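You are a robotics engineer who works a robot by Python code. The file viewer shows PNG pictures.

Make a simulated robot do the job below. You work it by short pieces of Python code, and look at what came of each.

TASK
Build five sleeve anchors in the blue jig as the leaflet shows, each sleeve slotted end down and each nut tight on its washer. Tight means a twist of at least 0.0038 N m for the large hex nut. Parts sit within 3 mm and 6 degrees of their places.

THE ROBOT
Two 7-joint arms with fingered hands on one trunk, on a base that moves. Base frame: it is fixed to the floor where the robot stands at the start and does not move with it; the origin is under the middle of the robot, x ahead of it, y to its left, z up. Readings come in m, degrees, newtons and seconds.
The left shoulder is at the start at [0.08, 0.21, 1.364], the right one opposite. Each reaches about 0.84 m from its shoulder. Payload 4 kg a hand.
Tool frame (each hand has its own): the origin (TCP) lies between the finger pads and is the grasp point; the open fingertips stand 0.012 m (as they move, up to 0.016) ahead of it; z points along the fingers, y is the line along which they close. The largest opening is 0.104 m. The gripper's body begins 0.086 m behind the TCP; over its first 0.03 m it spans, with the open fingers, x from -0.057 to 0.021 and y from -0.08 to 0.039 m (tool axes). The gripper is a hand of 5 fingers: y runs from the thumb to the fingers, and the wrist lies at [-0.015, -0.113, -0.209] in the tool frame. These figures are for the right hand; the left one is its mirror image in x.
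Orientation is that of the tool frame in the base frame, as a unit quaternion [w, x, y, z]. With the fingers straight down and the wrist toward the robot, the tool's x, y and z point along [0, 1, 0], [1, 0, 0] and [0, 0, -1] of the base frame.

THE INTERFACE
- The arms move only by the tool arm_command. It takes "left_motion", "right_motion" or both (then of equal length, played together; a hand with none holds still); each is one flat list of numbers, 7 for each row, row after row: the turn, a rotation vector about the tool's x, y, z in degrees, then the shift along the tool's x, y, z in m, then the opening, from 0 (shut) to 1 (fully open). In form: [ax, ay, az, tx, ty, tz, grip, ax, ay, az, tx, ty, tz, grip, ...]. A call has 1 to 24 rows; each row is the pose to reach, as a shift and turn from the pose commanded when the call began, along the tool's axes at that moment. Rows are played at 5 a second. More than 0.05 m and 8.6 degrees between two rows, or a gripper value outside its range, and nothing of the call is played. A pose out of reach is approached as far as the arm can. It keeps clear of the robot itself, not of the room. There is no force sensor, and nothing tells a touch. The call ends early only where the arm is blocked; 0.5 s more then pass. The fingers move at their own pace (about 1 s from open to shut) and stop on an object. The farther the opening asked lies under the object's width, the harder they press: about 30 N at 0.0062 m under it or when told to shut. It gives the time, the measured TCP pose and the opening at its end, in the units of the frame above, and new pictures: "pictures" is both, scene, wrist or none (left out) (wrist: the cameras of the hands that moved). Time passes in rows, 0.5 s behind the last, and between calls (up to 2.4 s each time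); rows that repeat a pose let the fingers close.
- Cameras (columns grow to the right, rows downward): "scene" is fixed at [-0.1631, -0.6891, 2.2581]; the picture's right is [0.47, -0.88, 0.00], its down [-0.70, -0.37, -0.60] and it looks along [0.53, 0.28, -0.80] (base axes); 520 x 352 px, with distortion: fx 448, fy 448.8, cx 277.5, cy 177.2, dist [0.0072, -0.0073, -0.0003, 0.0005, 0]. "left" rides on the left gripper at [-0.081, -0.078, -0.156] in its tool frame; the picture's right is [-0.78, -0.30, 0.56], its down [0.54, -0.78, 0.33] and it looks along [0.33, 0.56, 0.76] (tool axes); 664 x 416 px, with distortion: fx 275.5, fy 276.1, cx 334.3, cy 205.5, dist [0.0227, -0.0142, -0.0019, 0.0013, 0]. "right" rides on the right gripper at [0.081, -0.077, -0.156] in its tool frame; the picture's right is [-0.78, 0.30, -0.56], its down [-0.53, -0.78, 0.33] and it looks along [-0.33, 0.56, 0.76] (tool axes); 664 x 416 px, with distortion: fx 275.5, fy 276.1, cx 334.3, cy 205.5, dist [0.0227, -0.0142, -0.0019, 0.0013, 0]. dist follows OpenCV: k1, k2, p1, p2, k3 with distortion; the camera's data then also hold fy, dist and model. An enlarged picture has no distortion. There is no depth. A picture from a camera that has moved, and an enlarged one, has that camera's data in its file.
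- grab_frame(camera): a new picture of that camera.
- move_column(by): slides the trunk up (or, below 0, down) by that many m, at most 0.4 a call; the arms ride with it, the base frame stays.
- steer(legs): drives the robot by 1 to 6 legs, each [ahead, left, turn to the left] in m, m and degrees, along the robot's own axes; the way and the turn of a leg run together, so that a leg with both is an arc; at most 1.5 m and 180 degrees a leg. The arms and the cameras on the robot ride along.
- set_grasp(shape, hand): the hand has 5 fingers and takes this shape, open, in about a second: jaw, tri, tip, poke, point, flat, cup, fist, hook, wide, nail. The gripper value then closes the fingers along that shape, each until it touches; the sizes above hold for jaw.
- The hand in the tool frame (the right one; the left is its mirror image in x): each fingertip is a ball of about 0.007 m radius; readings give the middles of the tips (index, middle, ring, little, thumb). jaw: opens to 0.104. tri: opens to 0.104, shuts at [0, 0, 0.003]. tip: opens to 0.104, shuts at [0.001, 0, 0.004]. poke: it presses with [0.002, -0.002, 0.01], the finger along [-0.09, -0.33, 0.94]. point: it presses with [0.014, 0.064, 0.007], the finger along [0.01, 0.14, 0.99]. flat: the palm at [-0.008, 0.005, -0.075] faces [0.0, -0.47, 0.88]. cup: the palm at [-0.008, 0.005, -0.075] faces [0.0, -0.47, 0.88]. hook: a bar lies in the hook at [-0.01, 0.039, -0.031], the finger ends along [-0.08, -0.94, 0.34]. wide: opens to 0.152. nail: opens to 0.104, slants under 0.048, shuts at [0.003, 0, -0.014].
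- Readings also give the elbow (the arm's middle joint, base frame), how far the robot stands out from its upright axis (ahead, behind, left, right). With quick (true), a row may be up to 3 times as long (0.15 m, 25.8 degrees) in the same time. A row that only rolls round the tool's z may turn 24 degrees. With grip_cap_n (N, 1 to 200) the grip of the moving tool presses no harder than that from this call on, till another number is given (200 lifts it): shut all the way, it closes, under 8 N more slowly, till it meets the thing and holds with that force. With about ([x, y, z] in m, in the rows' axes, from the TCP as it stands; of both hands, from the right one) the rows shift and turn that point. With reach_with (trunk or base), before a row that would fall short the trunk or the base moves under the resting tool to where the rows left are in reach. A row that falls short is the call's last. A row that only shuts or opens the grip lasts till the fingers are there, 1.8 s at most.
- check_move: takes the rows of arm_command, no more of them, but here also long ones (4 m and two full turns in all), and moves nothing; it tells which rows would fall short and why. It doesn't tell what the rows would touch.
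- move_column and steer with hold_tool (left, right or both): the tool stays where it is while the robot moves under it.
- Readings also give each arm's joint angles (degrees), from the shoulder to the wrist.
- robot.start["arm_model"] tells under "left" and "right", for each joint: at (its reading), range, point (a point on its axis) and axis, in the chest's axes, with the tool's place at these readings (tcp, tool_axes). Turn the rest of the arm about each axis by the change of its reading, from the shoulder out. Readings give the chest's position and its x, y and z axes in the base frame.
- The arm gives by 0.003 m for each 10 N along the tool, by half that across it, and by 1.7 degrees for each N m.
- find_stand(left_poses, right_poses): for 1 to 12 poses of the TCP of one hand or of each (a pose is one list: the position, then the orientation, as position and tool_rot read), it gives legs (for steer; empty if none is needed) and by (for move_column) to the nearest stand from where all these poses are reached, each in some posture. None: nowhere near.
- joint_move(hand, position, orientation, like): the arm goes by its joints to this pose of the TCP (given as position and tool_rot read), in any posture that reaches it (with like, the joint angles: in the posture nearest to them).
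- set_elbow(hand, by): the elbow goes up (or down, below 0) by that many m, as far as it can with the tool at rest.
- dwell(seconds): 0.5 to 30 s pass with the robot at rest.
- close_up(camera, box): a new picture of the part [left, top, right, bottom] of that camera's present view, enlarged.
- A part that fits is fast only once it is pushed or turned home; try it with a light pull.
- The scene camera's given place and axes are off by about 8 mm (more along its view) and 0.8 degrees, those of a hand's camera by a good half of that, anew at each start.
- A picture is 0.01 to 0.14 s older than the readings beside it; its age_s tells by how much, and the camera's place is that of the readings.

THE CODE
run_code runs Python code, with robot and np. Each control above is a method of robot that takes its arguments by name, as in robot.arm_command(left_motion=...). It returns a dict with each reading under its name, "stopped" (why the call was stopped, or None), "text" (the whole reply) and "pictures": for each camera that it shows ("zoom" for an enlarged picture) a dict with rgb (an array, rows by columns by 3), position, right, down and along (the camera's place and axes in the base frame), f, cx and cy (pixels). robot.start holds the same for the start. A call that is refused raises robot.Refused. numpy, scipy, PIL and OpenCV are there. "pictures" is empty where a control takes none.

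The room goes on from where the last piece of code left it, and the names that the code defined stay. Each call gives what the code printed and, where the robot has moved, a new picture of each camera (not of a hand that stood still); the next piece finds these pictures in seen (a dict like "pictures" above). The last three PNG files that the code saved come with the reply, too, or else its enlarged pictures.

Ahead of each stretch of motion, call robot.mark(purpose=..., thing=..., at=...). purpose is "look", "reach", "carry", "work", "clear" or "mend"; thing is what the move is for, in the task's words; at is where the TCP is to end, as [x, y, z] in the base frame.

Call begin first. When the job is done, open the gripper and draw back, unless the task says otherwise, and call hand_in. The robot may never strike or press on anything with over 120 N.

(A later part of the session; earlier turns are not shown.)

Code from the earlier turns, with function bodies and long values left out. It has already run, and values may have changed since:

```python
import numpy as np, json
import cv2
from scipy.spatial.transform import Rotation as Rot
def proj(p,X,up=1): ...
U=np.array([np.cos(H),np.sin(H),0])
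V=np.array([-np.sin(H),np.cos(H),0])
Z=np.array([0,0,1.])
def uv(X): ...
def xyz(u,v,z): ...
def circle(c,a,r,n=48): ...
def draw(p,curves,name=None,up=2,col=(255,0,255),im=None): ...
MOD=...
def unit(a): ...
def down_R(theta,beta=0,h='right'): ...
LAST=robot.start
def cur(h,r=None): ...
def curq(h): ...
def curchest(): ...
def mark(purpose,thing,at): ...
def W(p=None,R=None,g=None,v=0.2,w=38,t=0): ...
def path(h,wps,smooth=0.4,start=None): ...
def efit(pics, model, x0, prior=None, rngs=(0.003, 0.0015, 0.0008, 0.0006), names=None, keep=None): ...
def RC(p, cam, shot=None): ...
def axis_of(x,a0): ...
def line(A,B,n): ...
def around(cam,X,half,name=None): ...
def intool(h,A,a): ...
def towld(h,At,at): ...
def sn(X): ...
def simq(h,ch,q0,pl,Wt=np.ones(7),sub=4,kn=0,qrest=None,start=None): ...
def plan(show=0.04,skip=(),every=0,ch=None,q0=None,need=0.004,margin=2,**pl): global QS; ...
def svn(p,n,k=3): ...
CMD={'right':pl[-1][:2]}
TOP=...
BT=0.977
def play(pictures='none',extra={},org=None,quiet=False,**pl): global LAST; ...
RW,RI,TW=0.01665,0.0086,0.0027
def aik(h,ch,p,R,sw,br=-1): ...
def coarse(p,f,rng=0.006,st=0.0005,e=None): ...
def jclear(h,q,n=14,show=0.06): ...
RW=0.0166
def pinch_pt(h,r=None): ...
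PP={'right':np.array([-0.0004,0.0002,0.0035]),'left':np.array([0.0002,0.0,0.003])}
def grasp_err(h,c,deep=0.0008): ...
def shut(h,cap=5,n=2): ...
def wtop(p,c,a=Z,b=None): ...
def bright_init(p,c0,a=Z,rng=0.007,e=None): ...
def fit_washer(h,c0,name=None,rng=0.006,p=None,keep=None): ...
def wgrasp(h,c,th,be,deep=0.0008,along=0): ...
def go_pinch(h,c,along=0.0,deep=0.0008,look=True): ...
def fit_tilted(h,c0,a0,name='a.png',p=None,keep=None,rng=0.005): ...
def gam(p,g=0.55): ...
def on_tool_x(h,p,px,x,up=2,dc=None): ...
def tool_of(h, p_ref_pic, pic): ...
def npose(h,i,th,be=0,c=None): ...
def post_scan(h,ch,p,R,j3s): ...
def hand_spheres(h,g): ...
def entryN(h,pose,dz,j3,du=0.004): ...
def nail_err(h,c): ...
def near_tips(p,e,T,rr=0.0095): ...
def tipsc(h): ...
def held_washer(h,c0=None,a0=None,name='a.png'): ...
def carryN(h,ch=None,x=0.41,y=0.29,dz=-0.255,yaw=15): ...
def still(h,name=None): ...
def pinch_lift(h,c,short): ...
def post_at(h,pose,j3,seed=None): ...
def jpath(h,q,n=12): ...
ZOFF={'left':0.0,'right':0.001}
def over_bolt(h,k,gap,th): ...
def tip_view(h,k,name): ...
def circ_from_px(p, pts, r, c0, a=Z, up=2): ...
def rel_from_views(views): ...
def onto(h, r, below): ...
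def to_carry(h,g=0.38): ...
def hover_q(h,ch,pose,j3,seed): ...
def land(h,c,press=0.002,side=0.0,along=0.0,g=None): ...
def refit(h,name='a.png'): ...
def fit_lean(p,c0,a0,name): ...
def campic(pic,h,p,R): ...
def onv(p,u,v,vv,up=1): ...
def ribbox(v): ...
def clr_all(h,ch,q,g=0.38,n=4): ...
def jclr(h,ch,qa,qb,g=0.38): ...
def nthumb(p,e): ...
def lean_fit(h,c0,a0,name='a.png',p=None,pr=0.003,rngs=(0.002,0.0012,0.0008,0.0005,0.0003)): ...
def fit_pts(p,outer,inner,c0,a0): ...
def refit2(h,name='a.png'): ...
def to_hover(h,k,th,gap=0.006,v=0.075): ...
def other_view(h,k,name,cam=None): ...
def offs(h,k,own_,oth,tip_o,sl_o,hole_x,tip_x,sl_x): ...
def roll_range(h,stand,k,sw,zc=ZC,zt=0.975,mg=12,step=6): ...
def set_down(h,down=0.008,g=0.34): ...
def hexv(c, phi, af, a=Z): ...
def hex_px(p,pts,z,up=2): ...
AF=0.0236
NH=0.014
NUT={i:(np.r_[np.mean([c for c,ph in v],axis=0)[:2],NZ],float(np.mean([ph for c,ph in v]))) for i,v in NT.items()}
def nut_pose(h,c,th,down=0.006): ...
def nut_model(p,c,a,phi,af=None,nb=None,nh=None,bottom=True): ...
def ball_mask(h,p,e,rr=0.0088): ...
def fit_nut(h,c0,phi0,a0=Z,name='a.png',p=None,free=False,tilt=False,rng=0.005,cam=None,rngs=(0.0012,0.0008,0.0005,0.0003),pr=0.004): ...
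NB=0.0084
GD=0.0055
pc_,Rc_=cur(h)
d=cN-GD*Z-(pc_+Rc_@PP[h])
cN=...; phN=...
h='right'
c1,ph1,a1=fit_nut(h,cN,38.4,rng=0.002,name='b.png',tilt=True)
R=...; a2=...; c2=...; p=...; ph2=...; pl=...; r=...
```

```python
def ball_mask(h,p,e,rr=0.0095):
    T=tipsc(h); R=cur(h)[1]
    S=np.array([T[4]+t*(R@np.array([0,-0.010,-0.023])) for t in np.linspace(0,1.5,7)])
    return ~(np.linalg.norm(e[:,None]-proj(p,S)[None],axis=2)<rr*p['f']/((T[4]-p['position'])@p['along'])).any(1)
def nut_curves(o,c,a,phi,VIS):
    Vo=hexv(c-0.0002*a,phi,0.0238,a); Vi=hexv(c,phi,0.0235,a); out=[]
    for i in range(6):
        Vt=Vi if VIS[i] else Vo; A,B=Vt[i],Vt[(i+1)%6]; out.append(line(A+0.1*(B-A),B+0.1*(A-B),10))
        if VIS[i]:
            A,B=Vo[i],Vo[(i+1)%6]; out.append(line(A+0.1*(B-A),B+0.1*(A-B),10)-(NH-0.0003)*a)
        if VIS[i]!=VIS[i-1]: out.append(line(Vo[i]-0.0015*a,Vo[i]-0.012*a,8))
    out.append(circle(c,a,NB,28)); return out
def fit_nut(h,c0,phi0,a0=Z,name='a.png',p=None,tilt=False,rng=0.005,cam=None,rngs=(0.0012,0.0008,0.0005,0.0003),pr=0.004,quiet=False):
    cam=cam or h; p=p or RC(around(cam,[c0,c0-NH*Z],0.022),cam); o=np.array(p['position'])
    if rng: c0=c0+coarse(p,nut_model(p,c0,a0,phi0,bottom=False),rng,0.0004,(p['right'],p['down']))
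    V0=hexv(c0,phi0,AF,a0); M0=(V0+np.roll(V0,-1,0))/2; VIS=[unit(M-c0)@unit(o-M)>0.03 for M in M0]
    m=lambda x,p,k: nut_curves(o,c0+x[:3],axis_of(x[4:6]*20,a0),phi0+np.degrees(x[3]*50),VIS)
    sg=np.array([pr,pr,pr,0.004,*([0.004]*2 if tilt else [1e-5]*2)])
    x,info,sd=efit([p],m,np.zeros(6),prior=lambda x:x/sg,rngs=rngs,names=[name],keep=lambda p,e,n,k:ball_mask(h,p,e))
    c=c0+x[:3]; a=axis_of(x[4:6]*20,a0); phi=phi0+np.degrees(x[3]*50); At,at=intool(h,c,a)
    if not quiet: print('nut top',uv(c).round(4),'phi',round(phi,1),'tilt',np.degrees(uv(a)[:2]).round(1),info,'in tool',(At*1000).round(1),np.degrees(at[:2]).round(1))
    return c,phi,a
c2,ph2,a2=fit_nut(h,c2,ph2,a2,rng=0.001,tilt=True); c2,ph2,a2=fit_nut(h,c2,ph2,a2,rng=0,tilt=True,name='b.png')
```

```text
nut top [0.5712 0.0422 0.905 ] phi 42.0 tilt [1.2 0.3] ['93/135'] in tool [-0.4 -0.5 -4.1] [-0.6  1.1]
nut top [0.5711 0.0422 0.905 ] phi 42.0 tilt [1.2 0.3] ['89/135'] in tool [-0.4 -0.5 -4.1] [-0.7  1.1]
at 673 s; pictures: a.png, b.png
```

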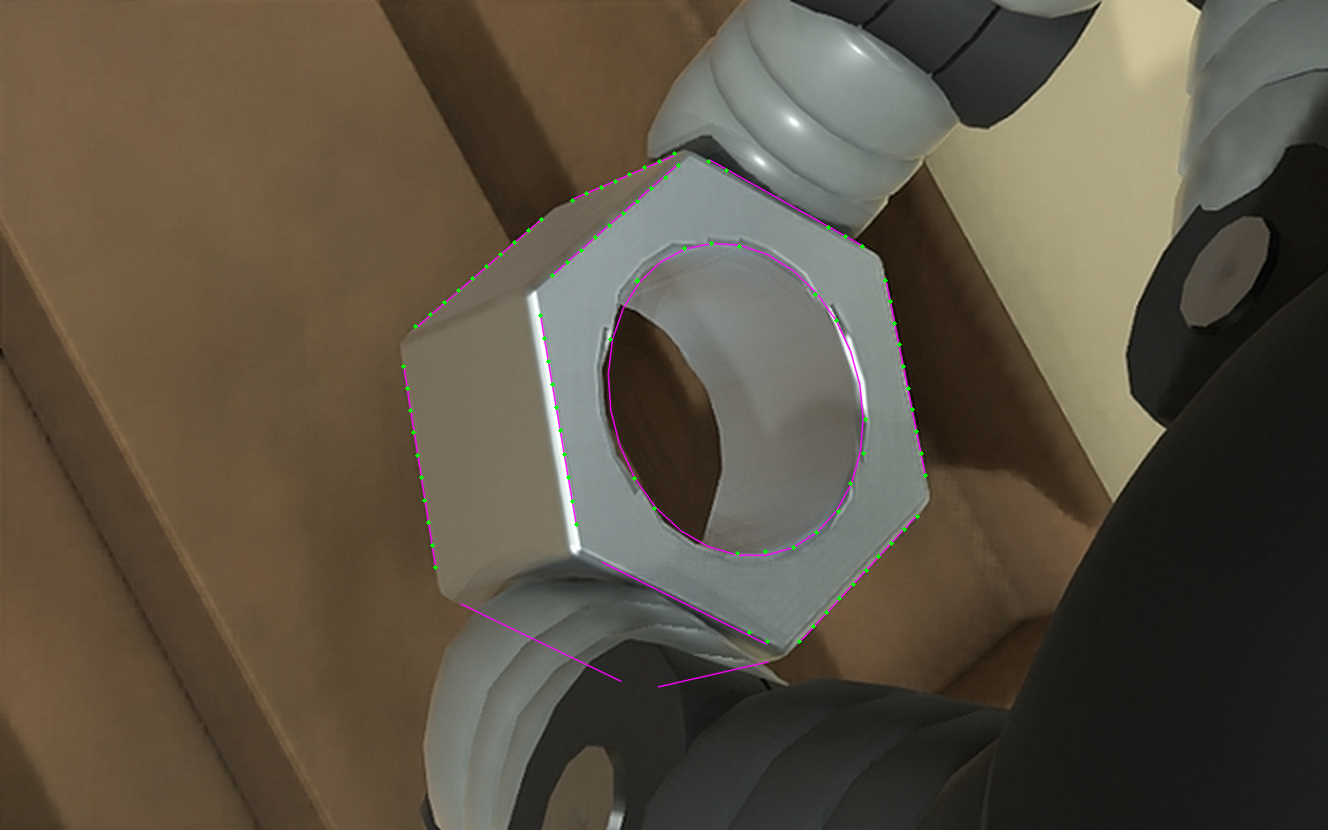

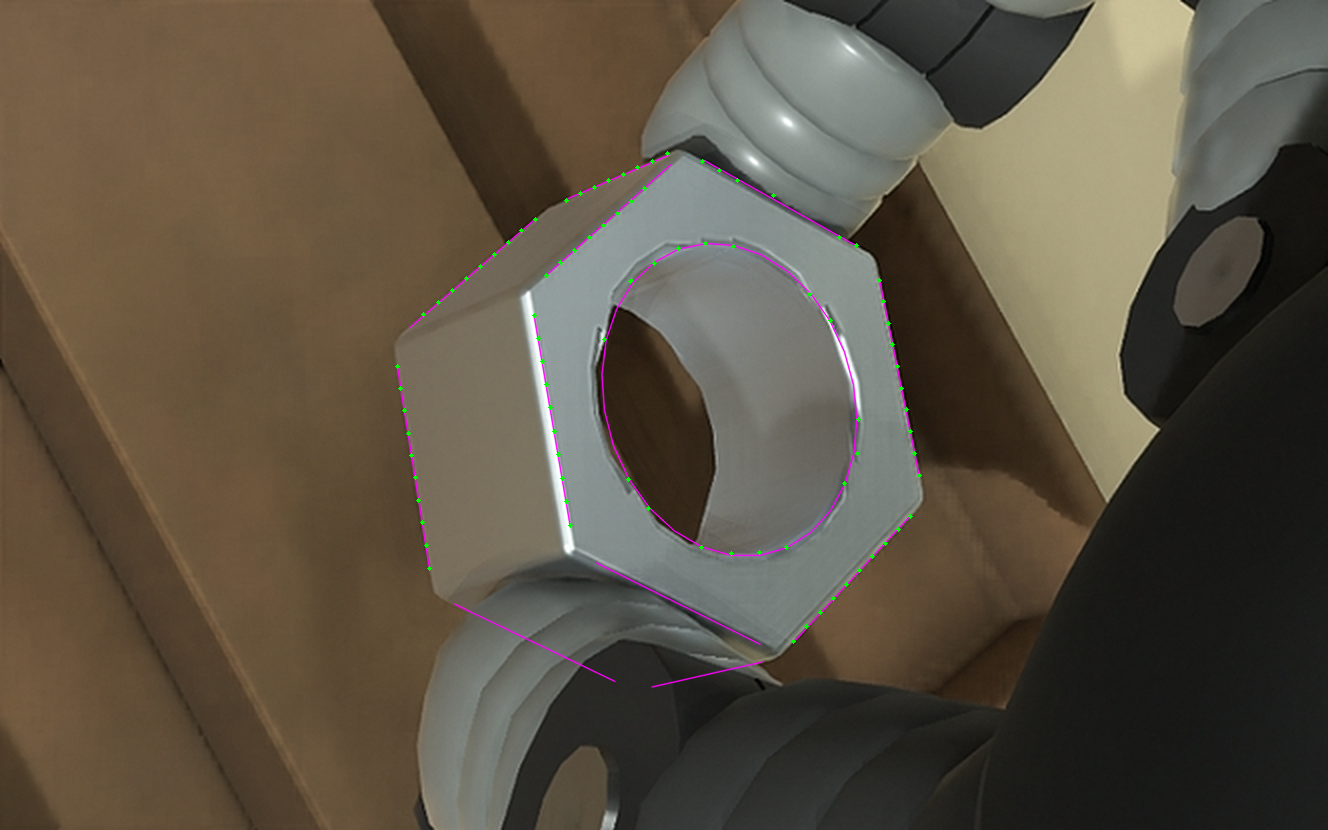

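```python
HN={}; 
def hold_nut(h,c,phi,a): 
    At,at=intool(h,c,a); HN[h]=(At,at,phi-theta(h))
def theta(h,R=None):
    y=(cur(h)[1] if R is None else R)[:,1]; return np.degrees(np.arctan2(y@V,y@U))
hold_nut('right',c2,ph2,a2); print(HN)
def nut_over(h,k,gap,th):
    R=down_R(th); At=HN[h][0]; return np.r_[TOP[k][:2],BT+ZOFF[h]+gap+NH]-R@At,R
def carry_nut(h,k,th0,th1,gap=0.005,v=0.15):
    p,R=CMD[h]; pe,Re=nut_over(h,k,gap,th1); f=lambda t: down_R(th0+t*(th1-th0))
    top=pe+0.03*Z; a=np.r_[(p+0.12*(top-p))[:2],top[2]-0.03]; 
    return path(h,[W(a,f(0.15),v=0.12),W(0.5*(a+top)+0.02*Z,f(0.55),v=v),W(top,f(0.95),v=v),W(pe+0.008*Z,Re,v=0.06),W(pe,v=0.03)],start=(p,R,0.0),smooth=0.5)
def stroke_rows(h,th0,th1,c,At,dz=0.0,step=22,R0=None,ease=True):
    # roll about the vertical through c (world), At = that point in the tool
    n=max(int(np.ceil(abs(th1-th0)/step))+(1 if ease else 0),1); w=np.ones(n)
    if ease and n>2: w[0]=w[-1]=0.5
    s=np.cumsum(w)/w.sum(); R0=down_R(th0) if R0 is None else R0; out=[]
    for t in s:
        R=Rot.from_rotvec(np.radians(t*(th1-th0))*Z).as_matrix()@R0; out.append((c+t*dz*Z-R@At,R,0.0))
    return out
h='right'
for th1 in (170,185):
    pl=carry_nut(h,2,38.5,th1); print(plan(**{h:pl},skip=('b2','nuttray'),every=5)); q0=QS[h][-1]
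    st=stroke_rows(h,th1,th1-240,pl[-1][0],np.zeros(3)); Q=simq(h,curchest(),q0,st); print(np.degrees(Q).round(0).astype(int))
```

```text
{'right': (array([-0.0004, -0.0005, -0.0041]), array([-0.0114,  0.019 , -0.9998]), np.float64(3.4948486747401546))}
right 24 rows; end q [  30.   74. -117.   61.  113.  -87. -142.] miss 0.0 limit margin 17.0 (j3 row 8) max step 36.0
[[  -8.   46.  -99.   65.   13.  -46.   68.]
 [  10.   64. -113.   86.   39.  -36.   41.]
 [  28.   76. -118.   86.  112.  -36.  -58.]
 [  34.   75. -112.   73.  120.  -72. -108.]
 [  31.   75. -116.   63.  114.  -88. -139.]]
clearance: [('right hand table', 35, 0), ('right hand b1', 36, 16), ('right hand b0', 38, 12)]
24 rows: every row is in reach
NOT OK
False
[[  33   73 -116   62  116  -84 -135]
 [  41   72 -115   66  119  -76 -120]
 [  50   72 -115   73  120  -65 -105]
 [  59   72 -118   82  118  -50  -88]
 [  63   75 -125   91  113  -31  -65]
 [  61   81 -135   99   71  -11   -2]
 [  80   58 -123  106   34  -37   22]
 [  89   41 -123  109   11  -54   40]
 [  93   28 -124  110   -7  -70   56]
 [  93   15 -122  106  -21  -84   68]
 [  94   -2 -115   99  -38  -92   75]
 [  99  -11 -113   95  -47  -94   79]]
right 26 rows; end q [  26.   75. -118.   61.  109.  -90. -151.] miss 0.0 limit margin 19.0 (j3 row 8) max step 35.0
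[[  -8.   46.  -99.   65.   13.  -46.   68.]
 [   9.   65. -113.   85.   41.  -35.   39.]
 [  25.   75. -117.   84.  111.  -36.  -58.]
 [  30.   74. -111.   73.  120.  -71. -104.]
 [  29.   77. -115.   65.  114.  -90. -140.]
 [  26.   75. -118.   61.  109.  -90. -151.]]
clearance: [('right hand table', 35, 0), ('right hand b1', 37, 17), ('right hand b0', 38, 13)]
26 rows: every row is in reach
NOT OK
False
[[  29   74 -117   61  112  -88 -144]
 [  36   73 -115   63  116  -82 -130]
 [  44   72 -114   68  119  -73 -116]
 [  53   71 -116   76  119  -61 -100]
 [  61   72 -120   84  116  -45  -81]
 [  64   77 -128   93  109  -24  -55]
 [  66   76 -132  101   52  -18   16]
 [  81   55 -123  107   26  -41   33]
 [  88   40 -123  110    6  -59   49]
 [  90   27 -123  109  -10  -75   63]
 [  87   12 -116  104  -24  -88   73]
 [  87    2 -110  101  -34  -91   75]]
at 673 s; pictures: scene
```

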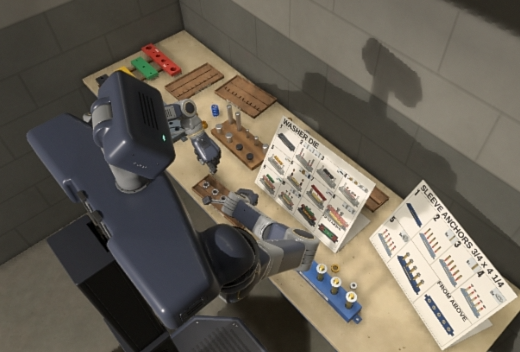

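```python
h='right'; ch=curchest()
for k in (2,4):
  pe=np.r_[TOP[k][:2],0.985]
  for th1,sw in ((160,55),(160,70),(175,80)):
    q0,E,d=aik(h,ch,pe,down_R(th1),sw); st=stroke_rows(h,th1,th1-240,pe,np.zeros(3),step=20,ease=False); Q=simq(h,ch,q0,st); print(k,th1,sw,np.degrees(q0).round(0)); print(np.c_[th1-20*np.arange(1,13),np.degrees(Q)].round(0).astype(int))
print([l for l in LAST['text'].split('\n') if 'allow' in l])
```

```text
2 160 55 [  40.   48.  -78.   68.   74. -109. -131.]
[[ 140   42   45  -72   64   75 -103 -120]
 [ 120   50   40  -70   70   73  -98 -106]
 [ 100   59   33  -69   78   68  -92  -92]
 [  80   68   24  -70   86   59  -87  -78]
 [  60   80   12  -71   94   46  -83  -67]
 [  40   90   -8  -68  101   26  -81  -64]
 [  20   89  -23  -59  106   10  -72  -57]
 [   0   89  -36  -56  108   -4  -58  -45]
 [ -20   94  -51  -55  108  -23  -43  -30]
 [ -40  101  -64  -53  104  -50  -29   -4]
 [ -60  101  -64  -58   98  -85  -35   45]
 [ -80  106  -64  -63   90 -101  -49   74]]
2 160 70 [  41.   56.  -91.   68.   87. -101. -129.]
[[ 140   44   53  -87   64   88  -95 -119]
 [ 120   53   49  -86   70   87  -88 -104]
 [ 100   62   44  -87   78   82  -81  -89]
 [  80   73   39  -90   86   74  -73  -72]
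 [  60   86   32  -96   94   61  -67  -55]
 [  40  101   25 -107  101   44  -62  -35]
 [  20  104   29 -119  106   26  -54   -1]
 [   0  105   26 -127  108    4  -59   30]
 [ -20  105   20 -130  108  -13  -70   52]
 [ -40  106   10 -131  104  -26  -82   66]
 [ -60  106   -2 -127   98  -38  -91   77]
 [ -80  106  -16 -117   90  -51  -96   86]]
2 175 80 [  36.   62.  -98.   67.   90. -100. -139.]
[[ 155   38   59  -94   61   93  -96 -130]
 [ 135   46   56  -92   65   94  -90 -115]
 [ 115   55   53  -92   72   92  -82 -100]
 [  95   65   49  -94   80   87  -73  -84]
 [  75   75   45  -98   88   78  -64  -66]
 [  55   86   40 -104   96   64  -57  -44]
 [  35   97   33 -112  102   43  -54  -21]
 [  15  103   30 -121  107   20  -54    9]
 [  -5  105   25 -128  109   -1  -61   36]
 [ -25  106   17 -131  107  -17  -73   56]
 [ -45  106    7 -130  103  -29  -85   69]
 [ -65  106   -5 -125   96  -41  -93   80]]
4 160 55 [  51.   49.  -74.   62.   65. -115. -149.]
[[ 140   51   48  -67   55   68 -110 -138]
 [ 120   56   44  -63   59   69 -106 -124]
 [ 100   63   39  -59   65   68 -101 -109]
 [  80   71   32  -57   73   63  -95  -95]
 [  60   78   23  -56   82   56  -89  -81]
 [  40   84   13  -55   90   45  -84  -68]
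 [  20   88    2  -53   98   32  -77  -56]
 [   0   89   -9  -52  103   16  -69  -41]
 [ -20   91  -17  -55  106   -2  -60  -20]
 [ -40   97  -26  -63  105  -24  -55    3]
 [ -60  105  -33  -70  101  -48  -56   28]
 [ -80  106   -2 -105   95  -39  -91   74]]
4 160 70 [  52.   57.  -88.   62.   79. -108. -147.]
[[ 140   53   55  -82   55   82 -103 -137]
 [ 120   60   52  -79   59   83  -99 -122]
 [ 100   68   47  -77   65   82  -92 -107]
 [  80   77   41  -77   73   78  -85  -91]
 [  60   88   34  -79   82   69  -79  -75]
 [  40   99   26  -82   90   57  -73  -59]
 [  20  105    3  -72   98   33  -76  -54]
 [   0  105  -14  -64  103   14  -70  -47]
 [ -20  106  -26  -61  106   -4  -60  -33]
 [ -40  106  -34  -63  105  -25  -51   -8]
 [ -60  106  -35  -70  101  -48  -54   27]
 [ -80  106   -5 -102   95  -41  -90   72]]
4 175 80 [  49.   62.  -97.   63.   82. -106. -156.]
[[ 155   49   60  -91   54   86 -103 -147]
 [ 135   55   58  -88   55   89  -99 -133]
 [ 115   62   54  -85   60   90  -93 -118]
 [  95   71   50  -84   67   88  -86 -102]
 [  75   81   45  -85   75   83  -78  -86]
 [  55   92   40  -88   84   74  -70  -69]
 [  35  103   33  -94   92   60  -64  -50]
 [  15  105   44 -111   99   48  -46  -12]
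 [  -5  105   45 -118  104   23  -48   28]
 [ -25  105   37 -119  106    4  -61   50]
 [ -45  104   24 -116  104  -11  -75   63]
 [ -65   97   10 -102  100  -25  -85   71]]
["right joints allow a turn about the tool's z of: [90.0, -30.0]"]
at 673 s; pictures: none, as the robot has not moved
```

```python
import inspect
from PIL import Image
for c in ['scene','left','right']:
    r=robot.grab_frame(camera=c); Image.fromarray(r['pictures'][c]['rgb']).save(f'now_{c}.png')
```

```text
at 673 s; pictures: now_scene.png, now_left.png, now_right.png
```

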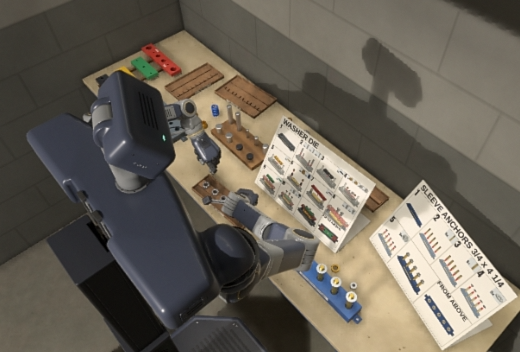

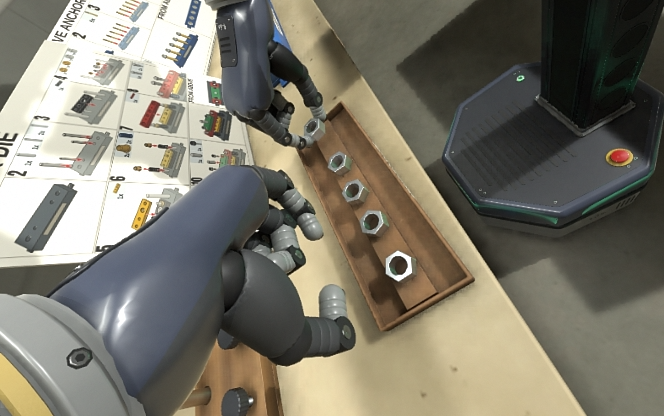

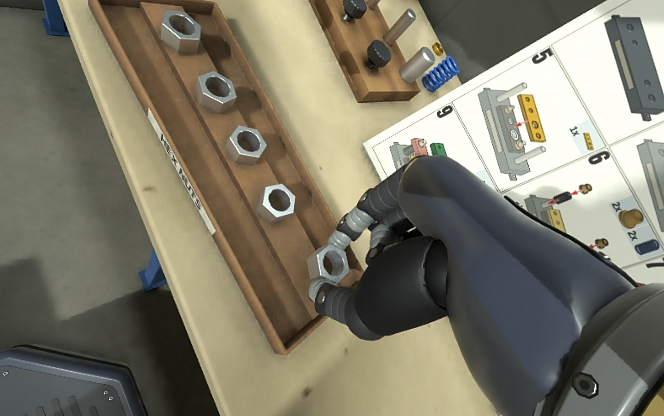

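```python
for th1 in (170,150):
  for v in (0.10,):
    P=carry_nut('right',2,38.5,th1,v=v)
    print(th1,v,plan(right=P,every=2,skip=('b2',)))
```

```text
right 27 rows; end q [  30.   74. -116.   61.  113.  -87. -142.] miss 0.0 limit margin 18.0 (j3 row 8) max step 33.0
[[  -8.   46.  -99.   65.   13.  -46.   68.]
 [  -1.   50. -104.   74.   19.  -45.   60.]
 [   7.   59. -109.   83.   30.  -41.   49.]
 [  12.   68. -116.   88.   45.  -32.   34.]
 [  12.   82. -129.   89.   74.  -14.   10.]
 [  23.   78. -122.   87.  106.  -25.  -42.]
 [  30.   75. -116.   85.  114.  -41.  -66.]
 [  33.   74. -113.   81.  118.  -54.  -83.]
 [  34.   74. -112.   76.  120.  -66.  -99.]
 [  34.   75. -112.   71.  120.  -75. -113.]
 [  34.   76. -113.   68.  118.  -83. -126.]
 [  32.   76. -115.   65.  115.  -87. -137.]
 [  30.   74. -116.   62.  114.  -88. -141.]
 [  30.   74. -116.   61.  113.  -87. -142.]]
clearance: [('right hand nuttray', 9, 0), ('right hand table', 35, 0), ('right hand b1', 36, 18), ('right hand b0', 39, 15)]
27 rows: every row is in reach
NOT OK
170 0.1 False
right 27 rows; end q [  36.   73. -115.   63.  118.  -81. -129.] miss 0.0 limit margin 16.0 (j3 row 10) max step 33.0
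[[  -8.   46.  -99.   65.   13.  -46.   68.]
 [  -1.   50. -103.   74.   18.  -46.   61.]
 [   6.   57. -108.   83.   28.  -44.   51.]
 [  13.   65. -114.   89.   40.  -36.   39.]
 [  17.   76. -123.   91.   57.  -23.   23.]
 [  19.   85. -131.   91.  100.  -13.  -22.]
 [  30.   78. -120.   89.  110.  -31.  -53.]
 [  36.   76. -116.   86.  116.  -44.  -72.]
 [  39.   75. -114.   82.  119.  -56.  -88.]
 [  40.   75. -113.   77.  120.  -66. -101.]
 [  40.   76. -113.   72.  121.  -75. -114.]
 [  39.   75. -114.   67.  119.  -80. -124.]
 [  37.   74. -115.   64.  118.  -81. -128.]
 [  36.   73. -115.   63.  118.  -81. -129.]]
clearance: [('right hand nuttray', 9, 0), ('right hand table', 35, 0), ('right hand b1', 36, 19), ('right hand b0', 38, 16), ('right hand b3', 39, 26)]
27 rows: every row is in reach
NOT OK
150 0.1 False
at 673 s; pictures: scene
```

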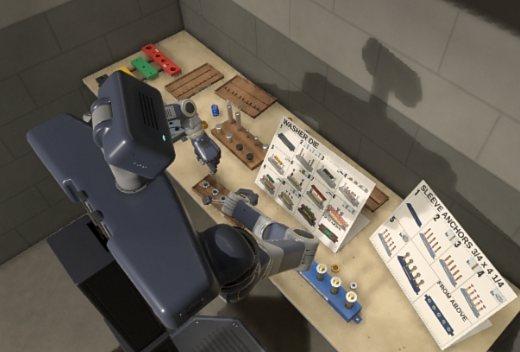

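```python
def carry_nut(h,k,th0,th1,gap=0.005,v=0.15,fs=(0.15,0.55,0.95),ts=(0.12,0.5),start=None):
    p,R=start or CMD[h]; pe,Re=nut_over(h,k,gap,th1); f=lambda t: down_R(th0+t*(th1-th0))
    top=pe+0.03*Z; a=np.r_[(p+ts[0]*(top-p))[:2],top[2]-0.03]; b=np.r_[(p+ts[1]*(top-p))[:2],top[2]+0.005]
    return path(h,[W(a,f(fs[0]),v=0.12),W(b,f(fs[1]),v=v),W(top,f(fs[2]),v=v),W(pe+0.008*Z,Re,v=0.06),W(pe,v=0.03)],start=(p,R,0.0),smooth=0.5)
def simsum(h,P,q0=None,ch=None):
    q0=curq(h) if q0 is None else q0; Q=simq(h,ch or curchest(),q0,P); lo,hi=MOD[h]['rng'].T; mg=np.degrees(np.minimum(Q-lo,hi-Q)); j=np.unravel_index(mg.argmin(),mg.shape)
    stp=np.degrees(np.abs(np.diff(np.vstack([q0,Q]),axis=0)).max())
    print(len(P),'rows end',np.degrees(Q[-1]).round(0),'min|j6|',np.degrees(np.abs(Q[:,5]).min()).round(0),'step',stp.round(0),'margin',mg.min().round(0),'j',j[1]+1); return Q
for fs,ts in [((0.15,0.55,0.95),(0.12,0.5)),((0.3,0.75,1.0),(0.08,0.4)),((0.3,0.8,1.0),(0.05,0.3)),((0.35,0.9,1.0),(0.05,0.3)),((0.0,0.0,0.1),(0.12,0.5))]:
    print(fs,ts,end=' '); Q=simsum('right',carry_nut('right',2,38.5,170,fs=fs,ts=ts))
```

```text
(0.15, 0.55, 0.95) (0.12, 0.5) 24 rows end [  30.   74. -116.   61.  113.  -87. -142.] min|j6| 14.0 step 33.0 margin 17.0 j 3
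(0.3, 0.75, 1.0) (0.08, 0.4) 26 rows end [  30.   73. -114.   61.  111.  -89. -141.] min|j6| 17.0 step 28.0 margin 22.0 j 3
(0.3, 0.8, 1.0) (0.05, 0.3) 29 rows end [  31.   72. -113.   61.  109.  -89. -141.] min|j6| 20.0 step 26.0 margin 24.0 j 6
(0.35, 0.9, 1.0) (0.05, 0.3) 30 rows end [  31.   72. -113.   61.  109.  -89. -141.] min|j6| 18.0 step 26.0 margin 24.0 j 3
(0.0, 0.0, 0.1) (0.12, 0.5) 35 rows end [  18.   87. -146.   61.  -33.   73.   26.] min|j6| 3.0 step 34.0 margin 1.0 j 3
at 673 s; pictures: none, as the robot has not moved
```

```python
def carry_nut(h,k,th0,th1,gap=0.025,v=0.15,fs=(0.3,0.8,1.0),ts=(0.05,0.3),start=None,w=32):
    p,R=start or CMD[h]; pe,Re=nut_over(h,k,gap,th1); f=lambda t: down_R(th0+t*(th1-th0))
    top=pe+0.012*Z; a=np.r_[(p+ts[0]*(top-p))[:2],top[2]-0.035]; b=np.r_[(p+ts[1]*(top-p))[:2],top[2]+0.005]
    return path(h,[W(a,f(fs[0]),v=0.12,w=38),W(b,f(fs[1]),v=v,w=w),W(top,f(fs[2]),v=v,w=38),W(pe,Re,v=0.04)],start=(p,R,0.0),smooth=0.5)
P=carry_nut('right',2,38.5,170)
if plan(right=P,skip=('b2',)):
    mark('carry','hex nut',P[-1][0]); r=play(right=P,org=CMD)
```

```text
right 29 rows; end q [  32.   74. -112.   64.  110.  -91. -139.] miss 0.0 limit margin 24.0 (j6 row 26) max step 23.0
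clearance: [('right hand nuttray', 8, 0), ('right hand table', 34, 0), ('right hand b1', 38, 23), ('right hand b0', 39, 21)]
29 rows: every row is in reach
right at [ 0.5977 -0.324   1.0141] off mm [2.7 0.1 1.2] raw off [ 3.3 -0.1  2.4] deg 0.35 w 0.0206 q [32.3, 74.2, -111.7, 65.0, 110.1, -90.7, -138.2] elbow [ 0.504 -0.508  1.353]
at 679 s; pictures: scene, right
```

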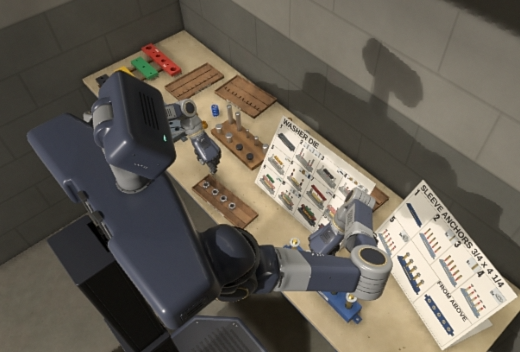

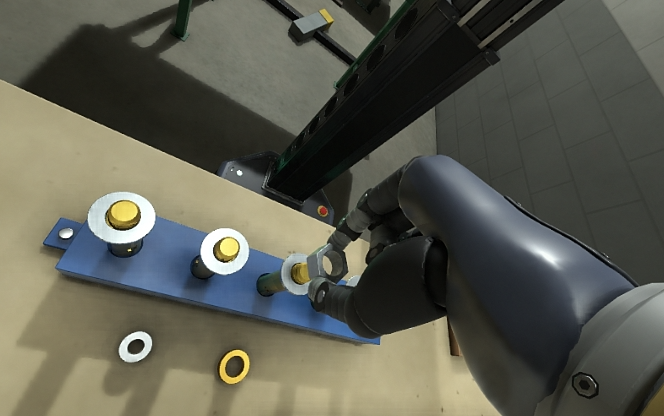

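```python
h='right';k=2
cN,aN=towld(h,*HN[h][:2]); ct=np.r_[TOP[k][:2],BT+ZOFF[h]]
pz=RC(around(h,[cN,ct-0.012*Z],0.022),h); svn(pz,'z0.png',1); print(pz['rgb'].shape)
c,phi,a=fit_nut(h,cN,theta(h)+HN[h][2],aN,name='a.png',p=pz,tilt=True,rng=0.003)
draw(pz,[circle(ct,Z,0.0062),circle(ct-0.0113*Z,Z,0.0166)],'b.png')
```

```text
(415, 664, 3)
nut top [ 0.5984 -0.3243  1.0178] phi 171.4 tilt [-0.8 -0.1] ['86/135'] in tool [ 0.2 -0.7 -3.7] [0.4 0.6]
at 679 s; pictures: z0.png, a.png, b.png
```

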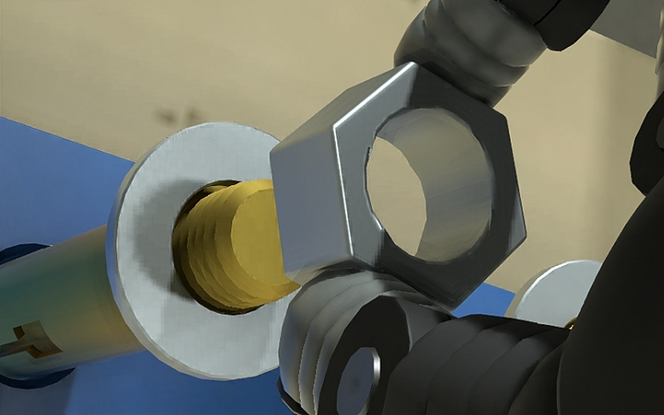

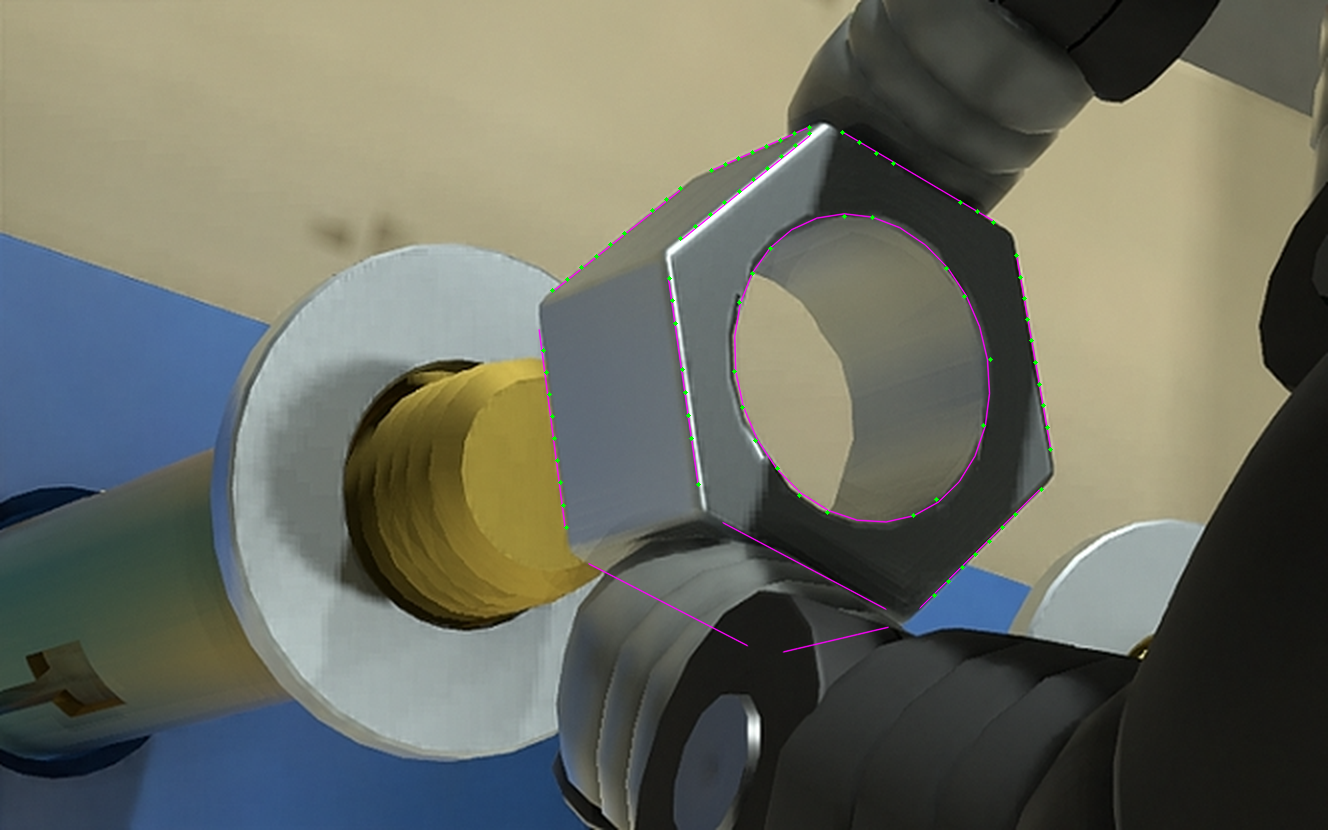

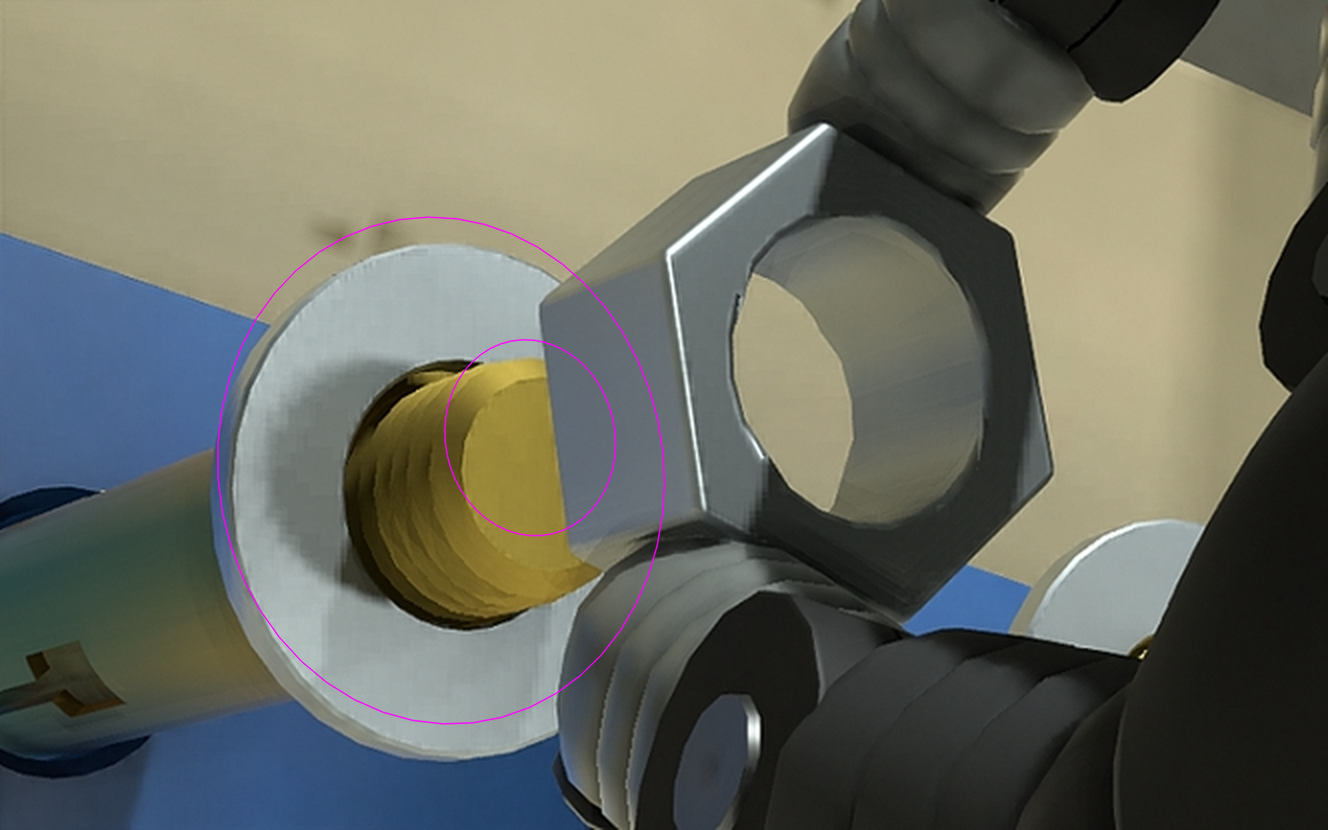

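```python
def nut_mask(p,e,c,phi,a,grow=0.0006):
    Vt=hexv(c+0.0003*a,phi,AF+2*grow,a); q=proj(p,np.vstack([Vt,Vt-(NH+0.0006)*a])).astype(np.float32); hull=cv2.convexHull(q)
    return np.array([cv2.pointPolygonTest(hull,(float(x),float(y)),False)<0 for x,y in e])
def fit_top(h,ct0,p,nut=None,name='b.png',sz=0.001,rng=0.004):
    o=np.array(p['position']); d=unit(np.r_[(o-ct0)[:2],0]); a0=np.arctan2(d[1],d[0])
    def arcw(c,r,t0,t1,n):
        t=a0+np.radians(np.linspace(t0,t1,n)); return c+r*np.c_[np.cos(t),np.sin(t),0*t]
    def m(x,p,k):
        ct=ct0+x[:3]; cw=ct-0.0113*Z+np.r_[x[3:5],0]
        return [arcw(cw,RW-0.0001,-180,180,60),arcw(cw,RI+0.0001,-80,80,18),arcw(ct,0.0062,-180,180,36)]
    keep=lambda p,e,n,k: ball_mask(h,p,e)&(nut_mask(p,e,*nut) if nut else True)
    d0=coarse(p,m(np.zeros(5),p,0),rng,0.0004,(U,V)) if rng else np.zeros(3)
    x,info,sd=efit([p],m,np.r_[d0,0,0],prior=lambda x:np.r_[x[2]/sz,x[3:5]/0.0006],rngs=(0.001,0.0007,0.0005,0.0003),names=[name],keep=keep)
    ct=ct0+x[:3]; print('tip',uv(ct).round(4),'washer off',(uv(np.r_[x[3:5],0])*1000).round(1),info,'sd',None if sd is None else (sd*1000).round(2)); return ct
hold_nut(h,c,phi,a)
ct=fit_top(h,np.r_[TOP[k][:2],BT+ZOFF[h]],pz,(c,phi,a))
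print('tip - nut bottom',(uv(ct-(c-NH*a))*1000).round(1))
ct_=fit_top(h,np.r_[TOP[k][:2],BT+ZOFF[h]],pz,(c,phi,a),sz=0.01,name=None)
print('tip - nut bottom',(uv(ct_-(c-NH*a))*1000).round(1))
ps=RC(around('scene',[c,ct-0.012*Z],0.03),'scene'); draw(ps,[circle(ct,Z,0.0062)]+nut_model(ps,c,a,phi),'c.png')
```

```text
tip [ 0.5976 -0.3223  0.9783] washer off [-0.3 -0.3  0. ] ['51/114'] sd [0.11 0.34 0.64 0.09 0.08]
tip - nut bottom [ -0.9   2.  -25.5]
tip [ 0.5979 -0.3226  0.9791] washer off [-0.3 -0.3  0. ] ['52/114'] sd [0.11 0.33 0.61 0.09 0.09]
tip - nut bottom [ -0.7   1.7 -24.8]
at 679 s; pictures: b.png, c.png
```

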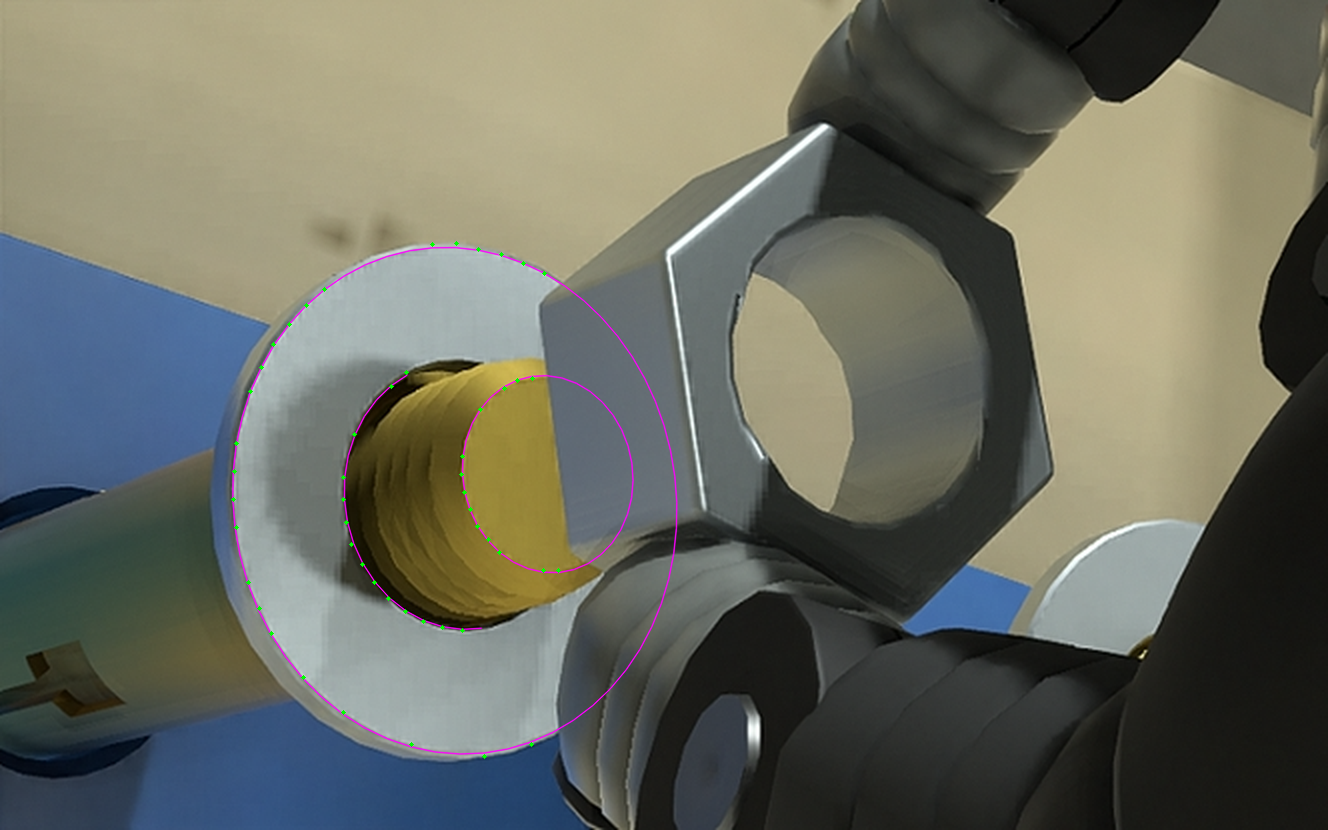

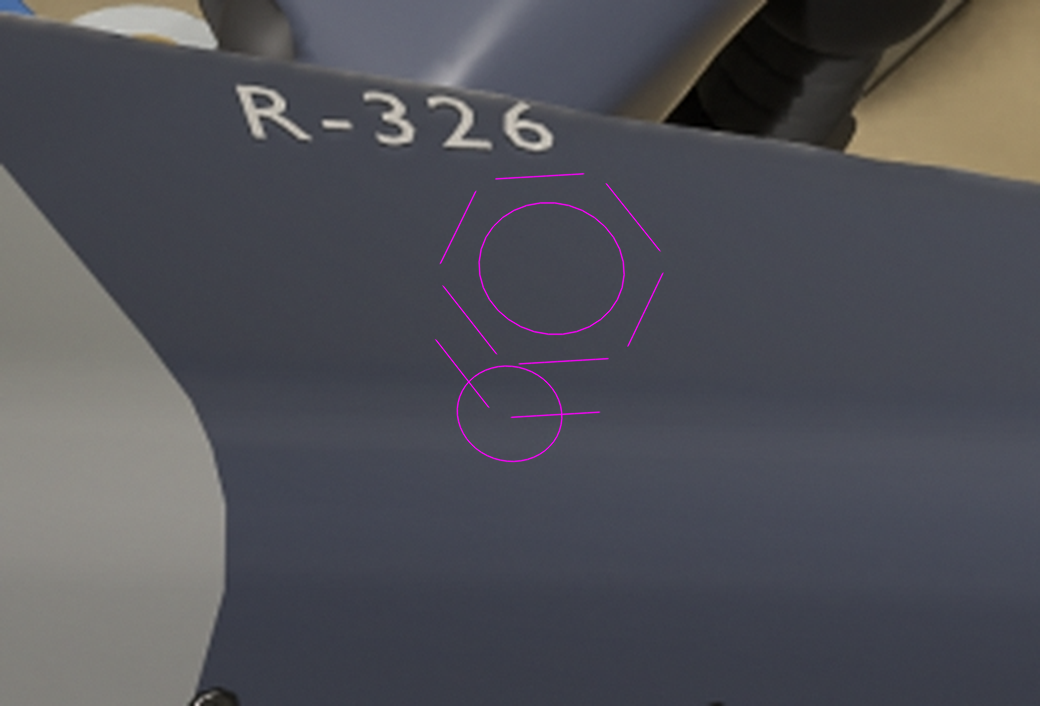

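```python
d=0.5*(ct+ct_)-(c-NH*a); p,R=CMD[h]
pe=p+d-0.0015*Z
P=path(h,[W(pe+0.008*Z,v=0.05),W(pe,v=0.015),W(t=0.1)],start=(p,R,0.0))
if plan(right=P,skip=('b2',)):
    mark('carry','hex nut',pe); r=play(right=P,org=CMD)
    cN,aN=towld(h,*HN[h][:2]); pz=RC(around(h,[cN,cN-0.025*Z],0.022),h); svn(pz,'z0.png',2)
    c,phi,a=fit_nut(h,cN,theta(h)+HN[h][2],aN,name='a.png',p=pz,tilt=True,rng=0.002)
```

```text
right 8 rows; end q [  30.   71. -113.   61.  109.  -89. -141.] miss 0.0 limit margin 24.0 (j6 row 0) max step 1.0
clearance: []
8 rows: every row is in reach
right at [ 0.5957 -0.3232  0.9866] off mm [ 1.5 -0.9  0.3] raw off [ 1.  -0.2  1.2] deg 0.46 w 0.0205 q [30.6, 71.3, -113.3, 61.3, 109.3, -88.5, -140.3] elbow [ 0.506 -0.503  1.342]
nut top [ 0.5964 -0.3236  0.9902] phi 171.2 tilt [-0.3 -0.2] ['74/135'] in tool [ 0.3 -0.8 -3.6] [0.4 0.2]
at 681 s; pictures: scene, right, z0.png, a.png
```

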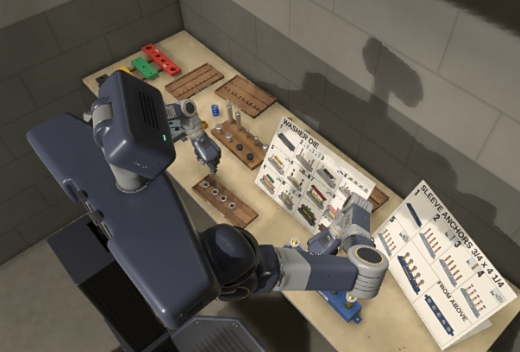

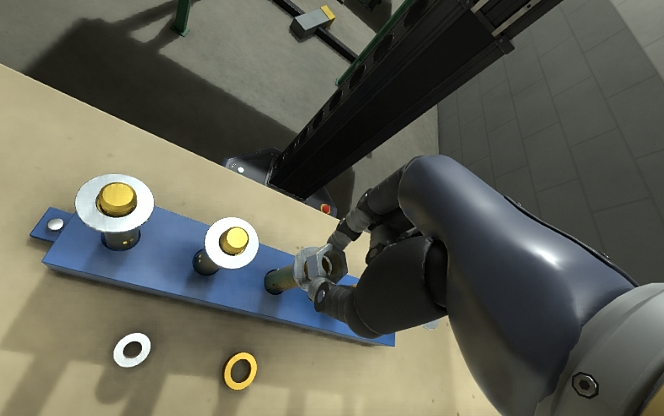

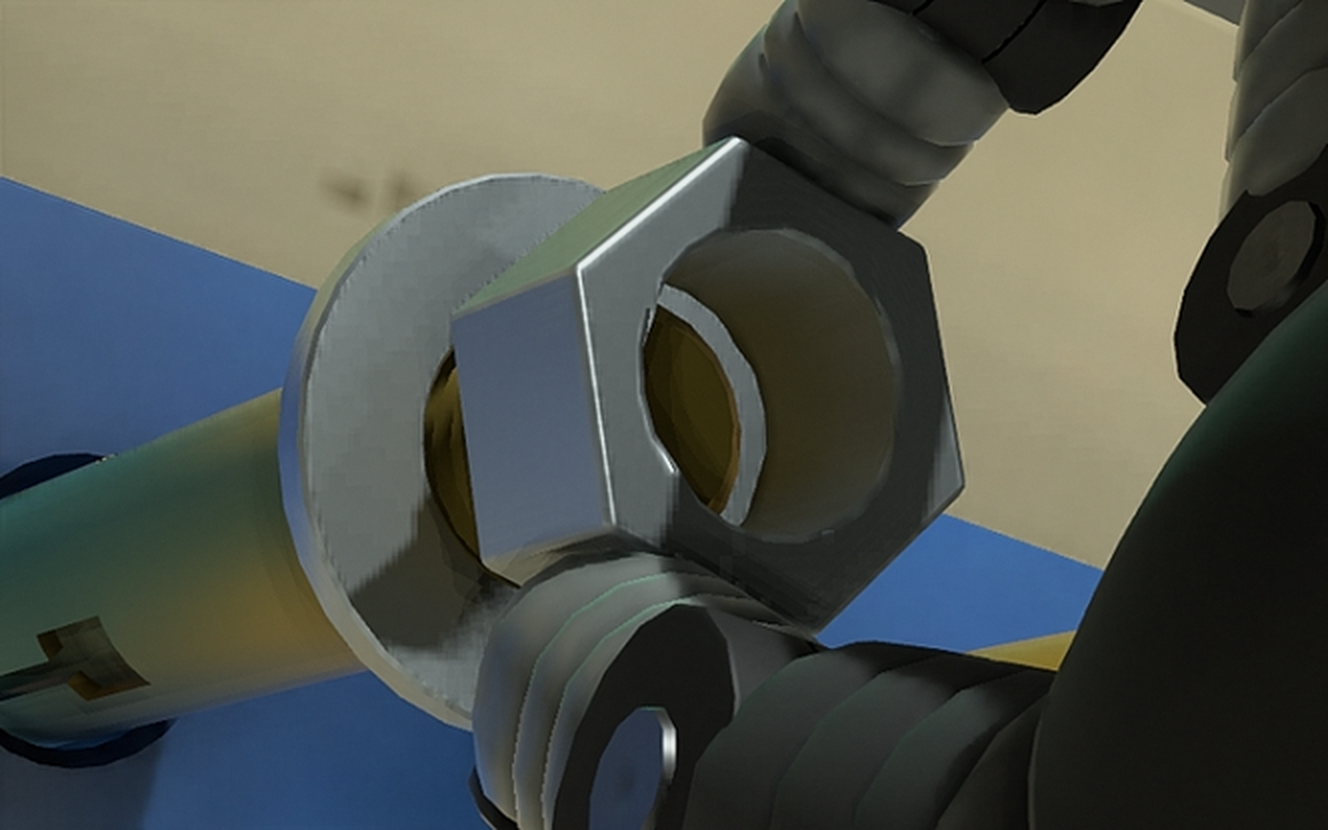

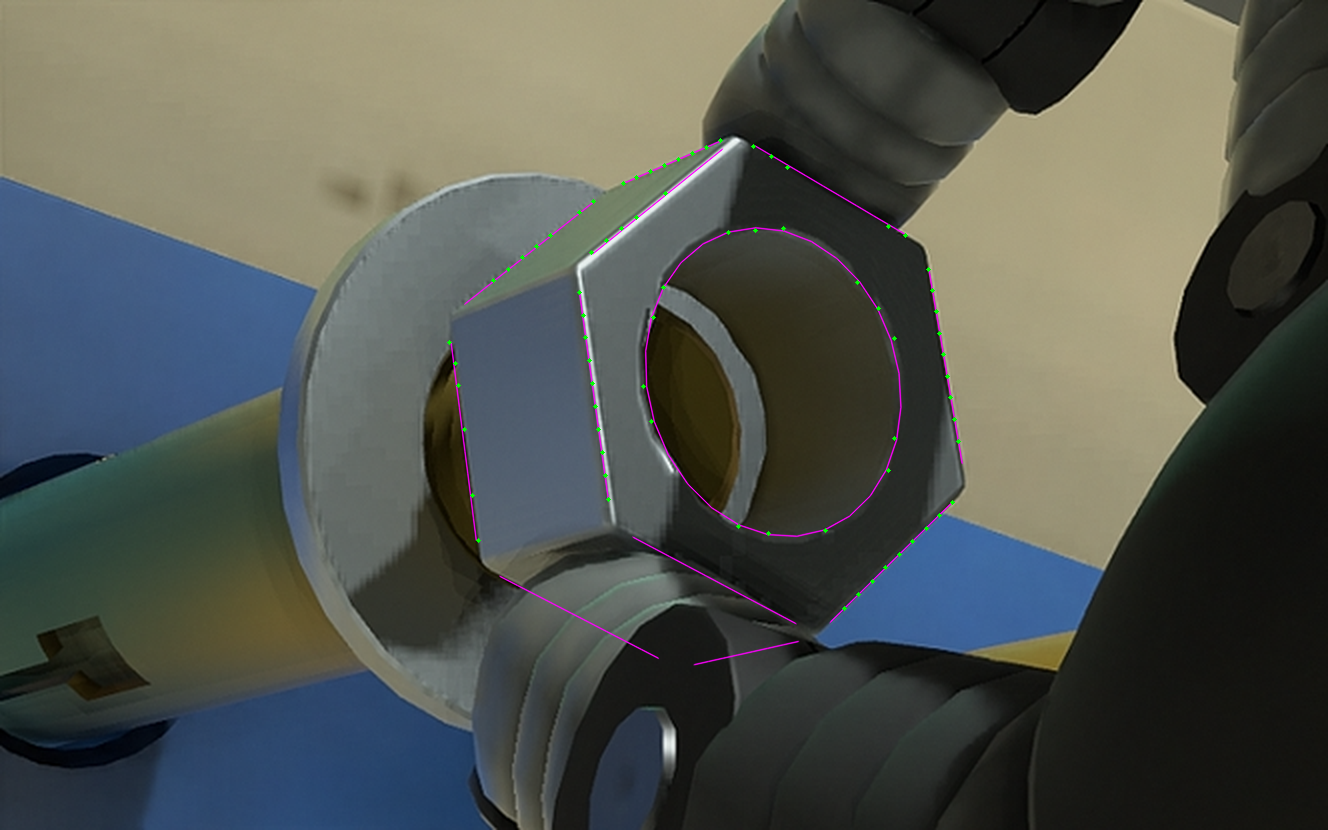

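```python
hold_nut(h,c,phi,a)
for sz in (0.001,0.01):
    ct2=fit_top(h,ct,pz,(c,phi,a),sz=sz,rng=0.002)
    print('tip - nut bottom',(uv(ct2-(c-NH*a))*1000).round(1))
draw(pz,[circle(ct2,Z,0.0062),circle(ct2-0.0017*Z,Z,0.0079),circle(c-NH*a,a,NB)],'c.png')
```

```text
tip [ 0.5961 -0.3235  0.977 ] washer off [ 0. -0.  0.] ['27/114'] sd [0.61 0.71 0.76 0.6  0.6 ]
tip - nut bottom [-0.5  0.   0.8]
tip [ 0.596  -0.3235  0.9769] washer off [0. 0. 0.] ['25/114'] sd [0.62 0.72 0.78 0.6  0.6 ]
tip - nut bottom [-0.5  0.1  0.8]
at 681 s; pictures: b.png, c.png
```

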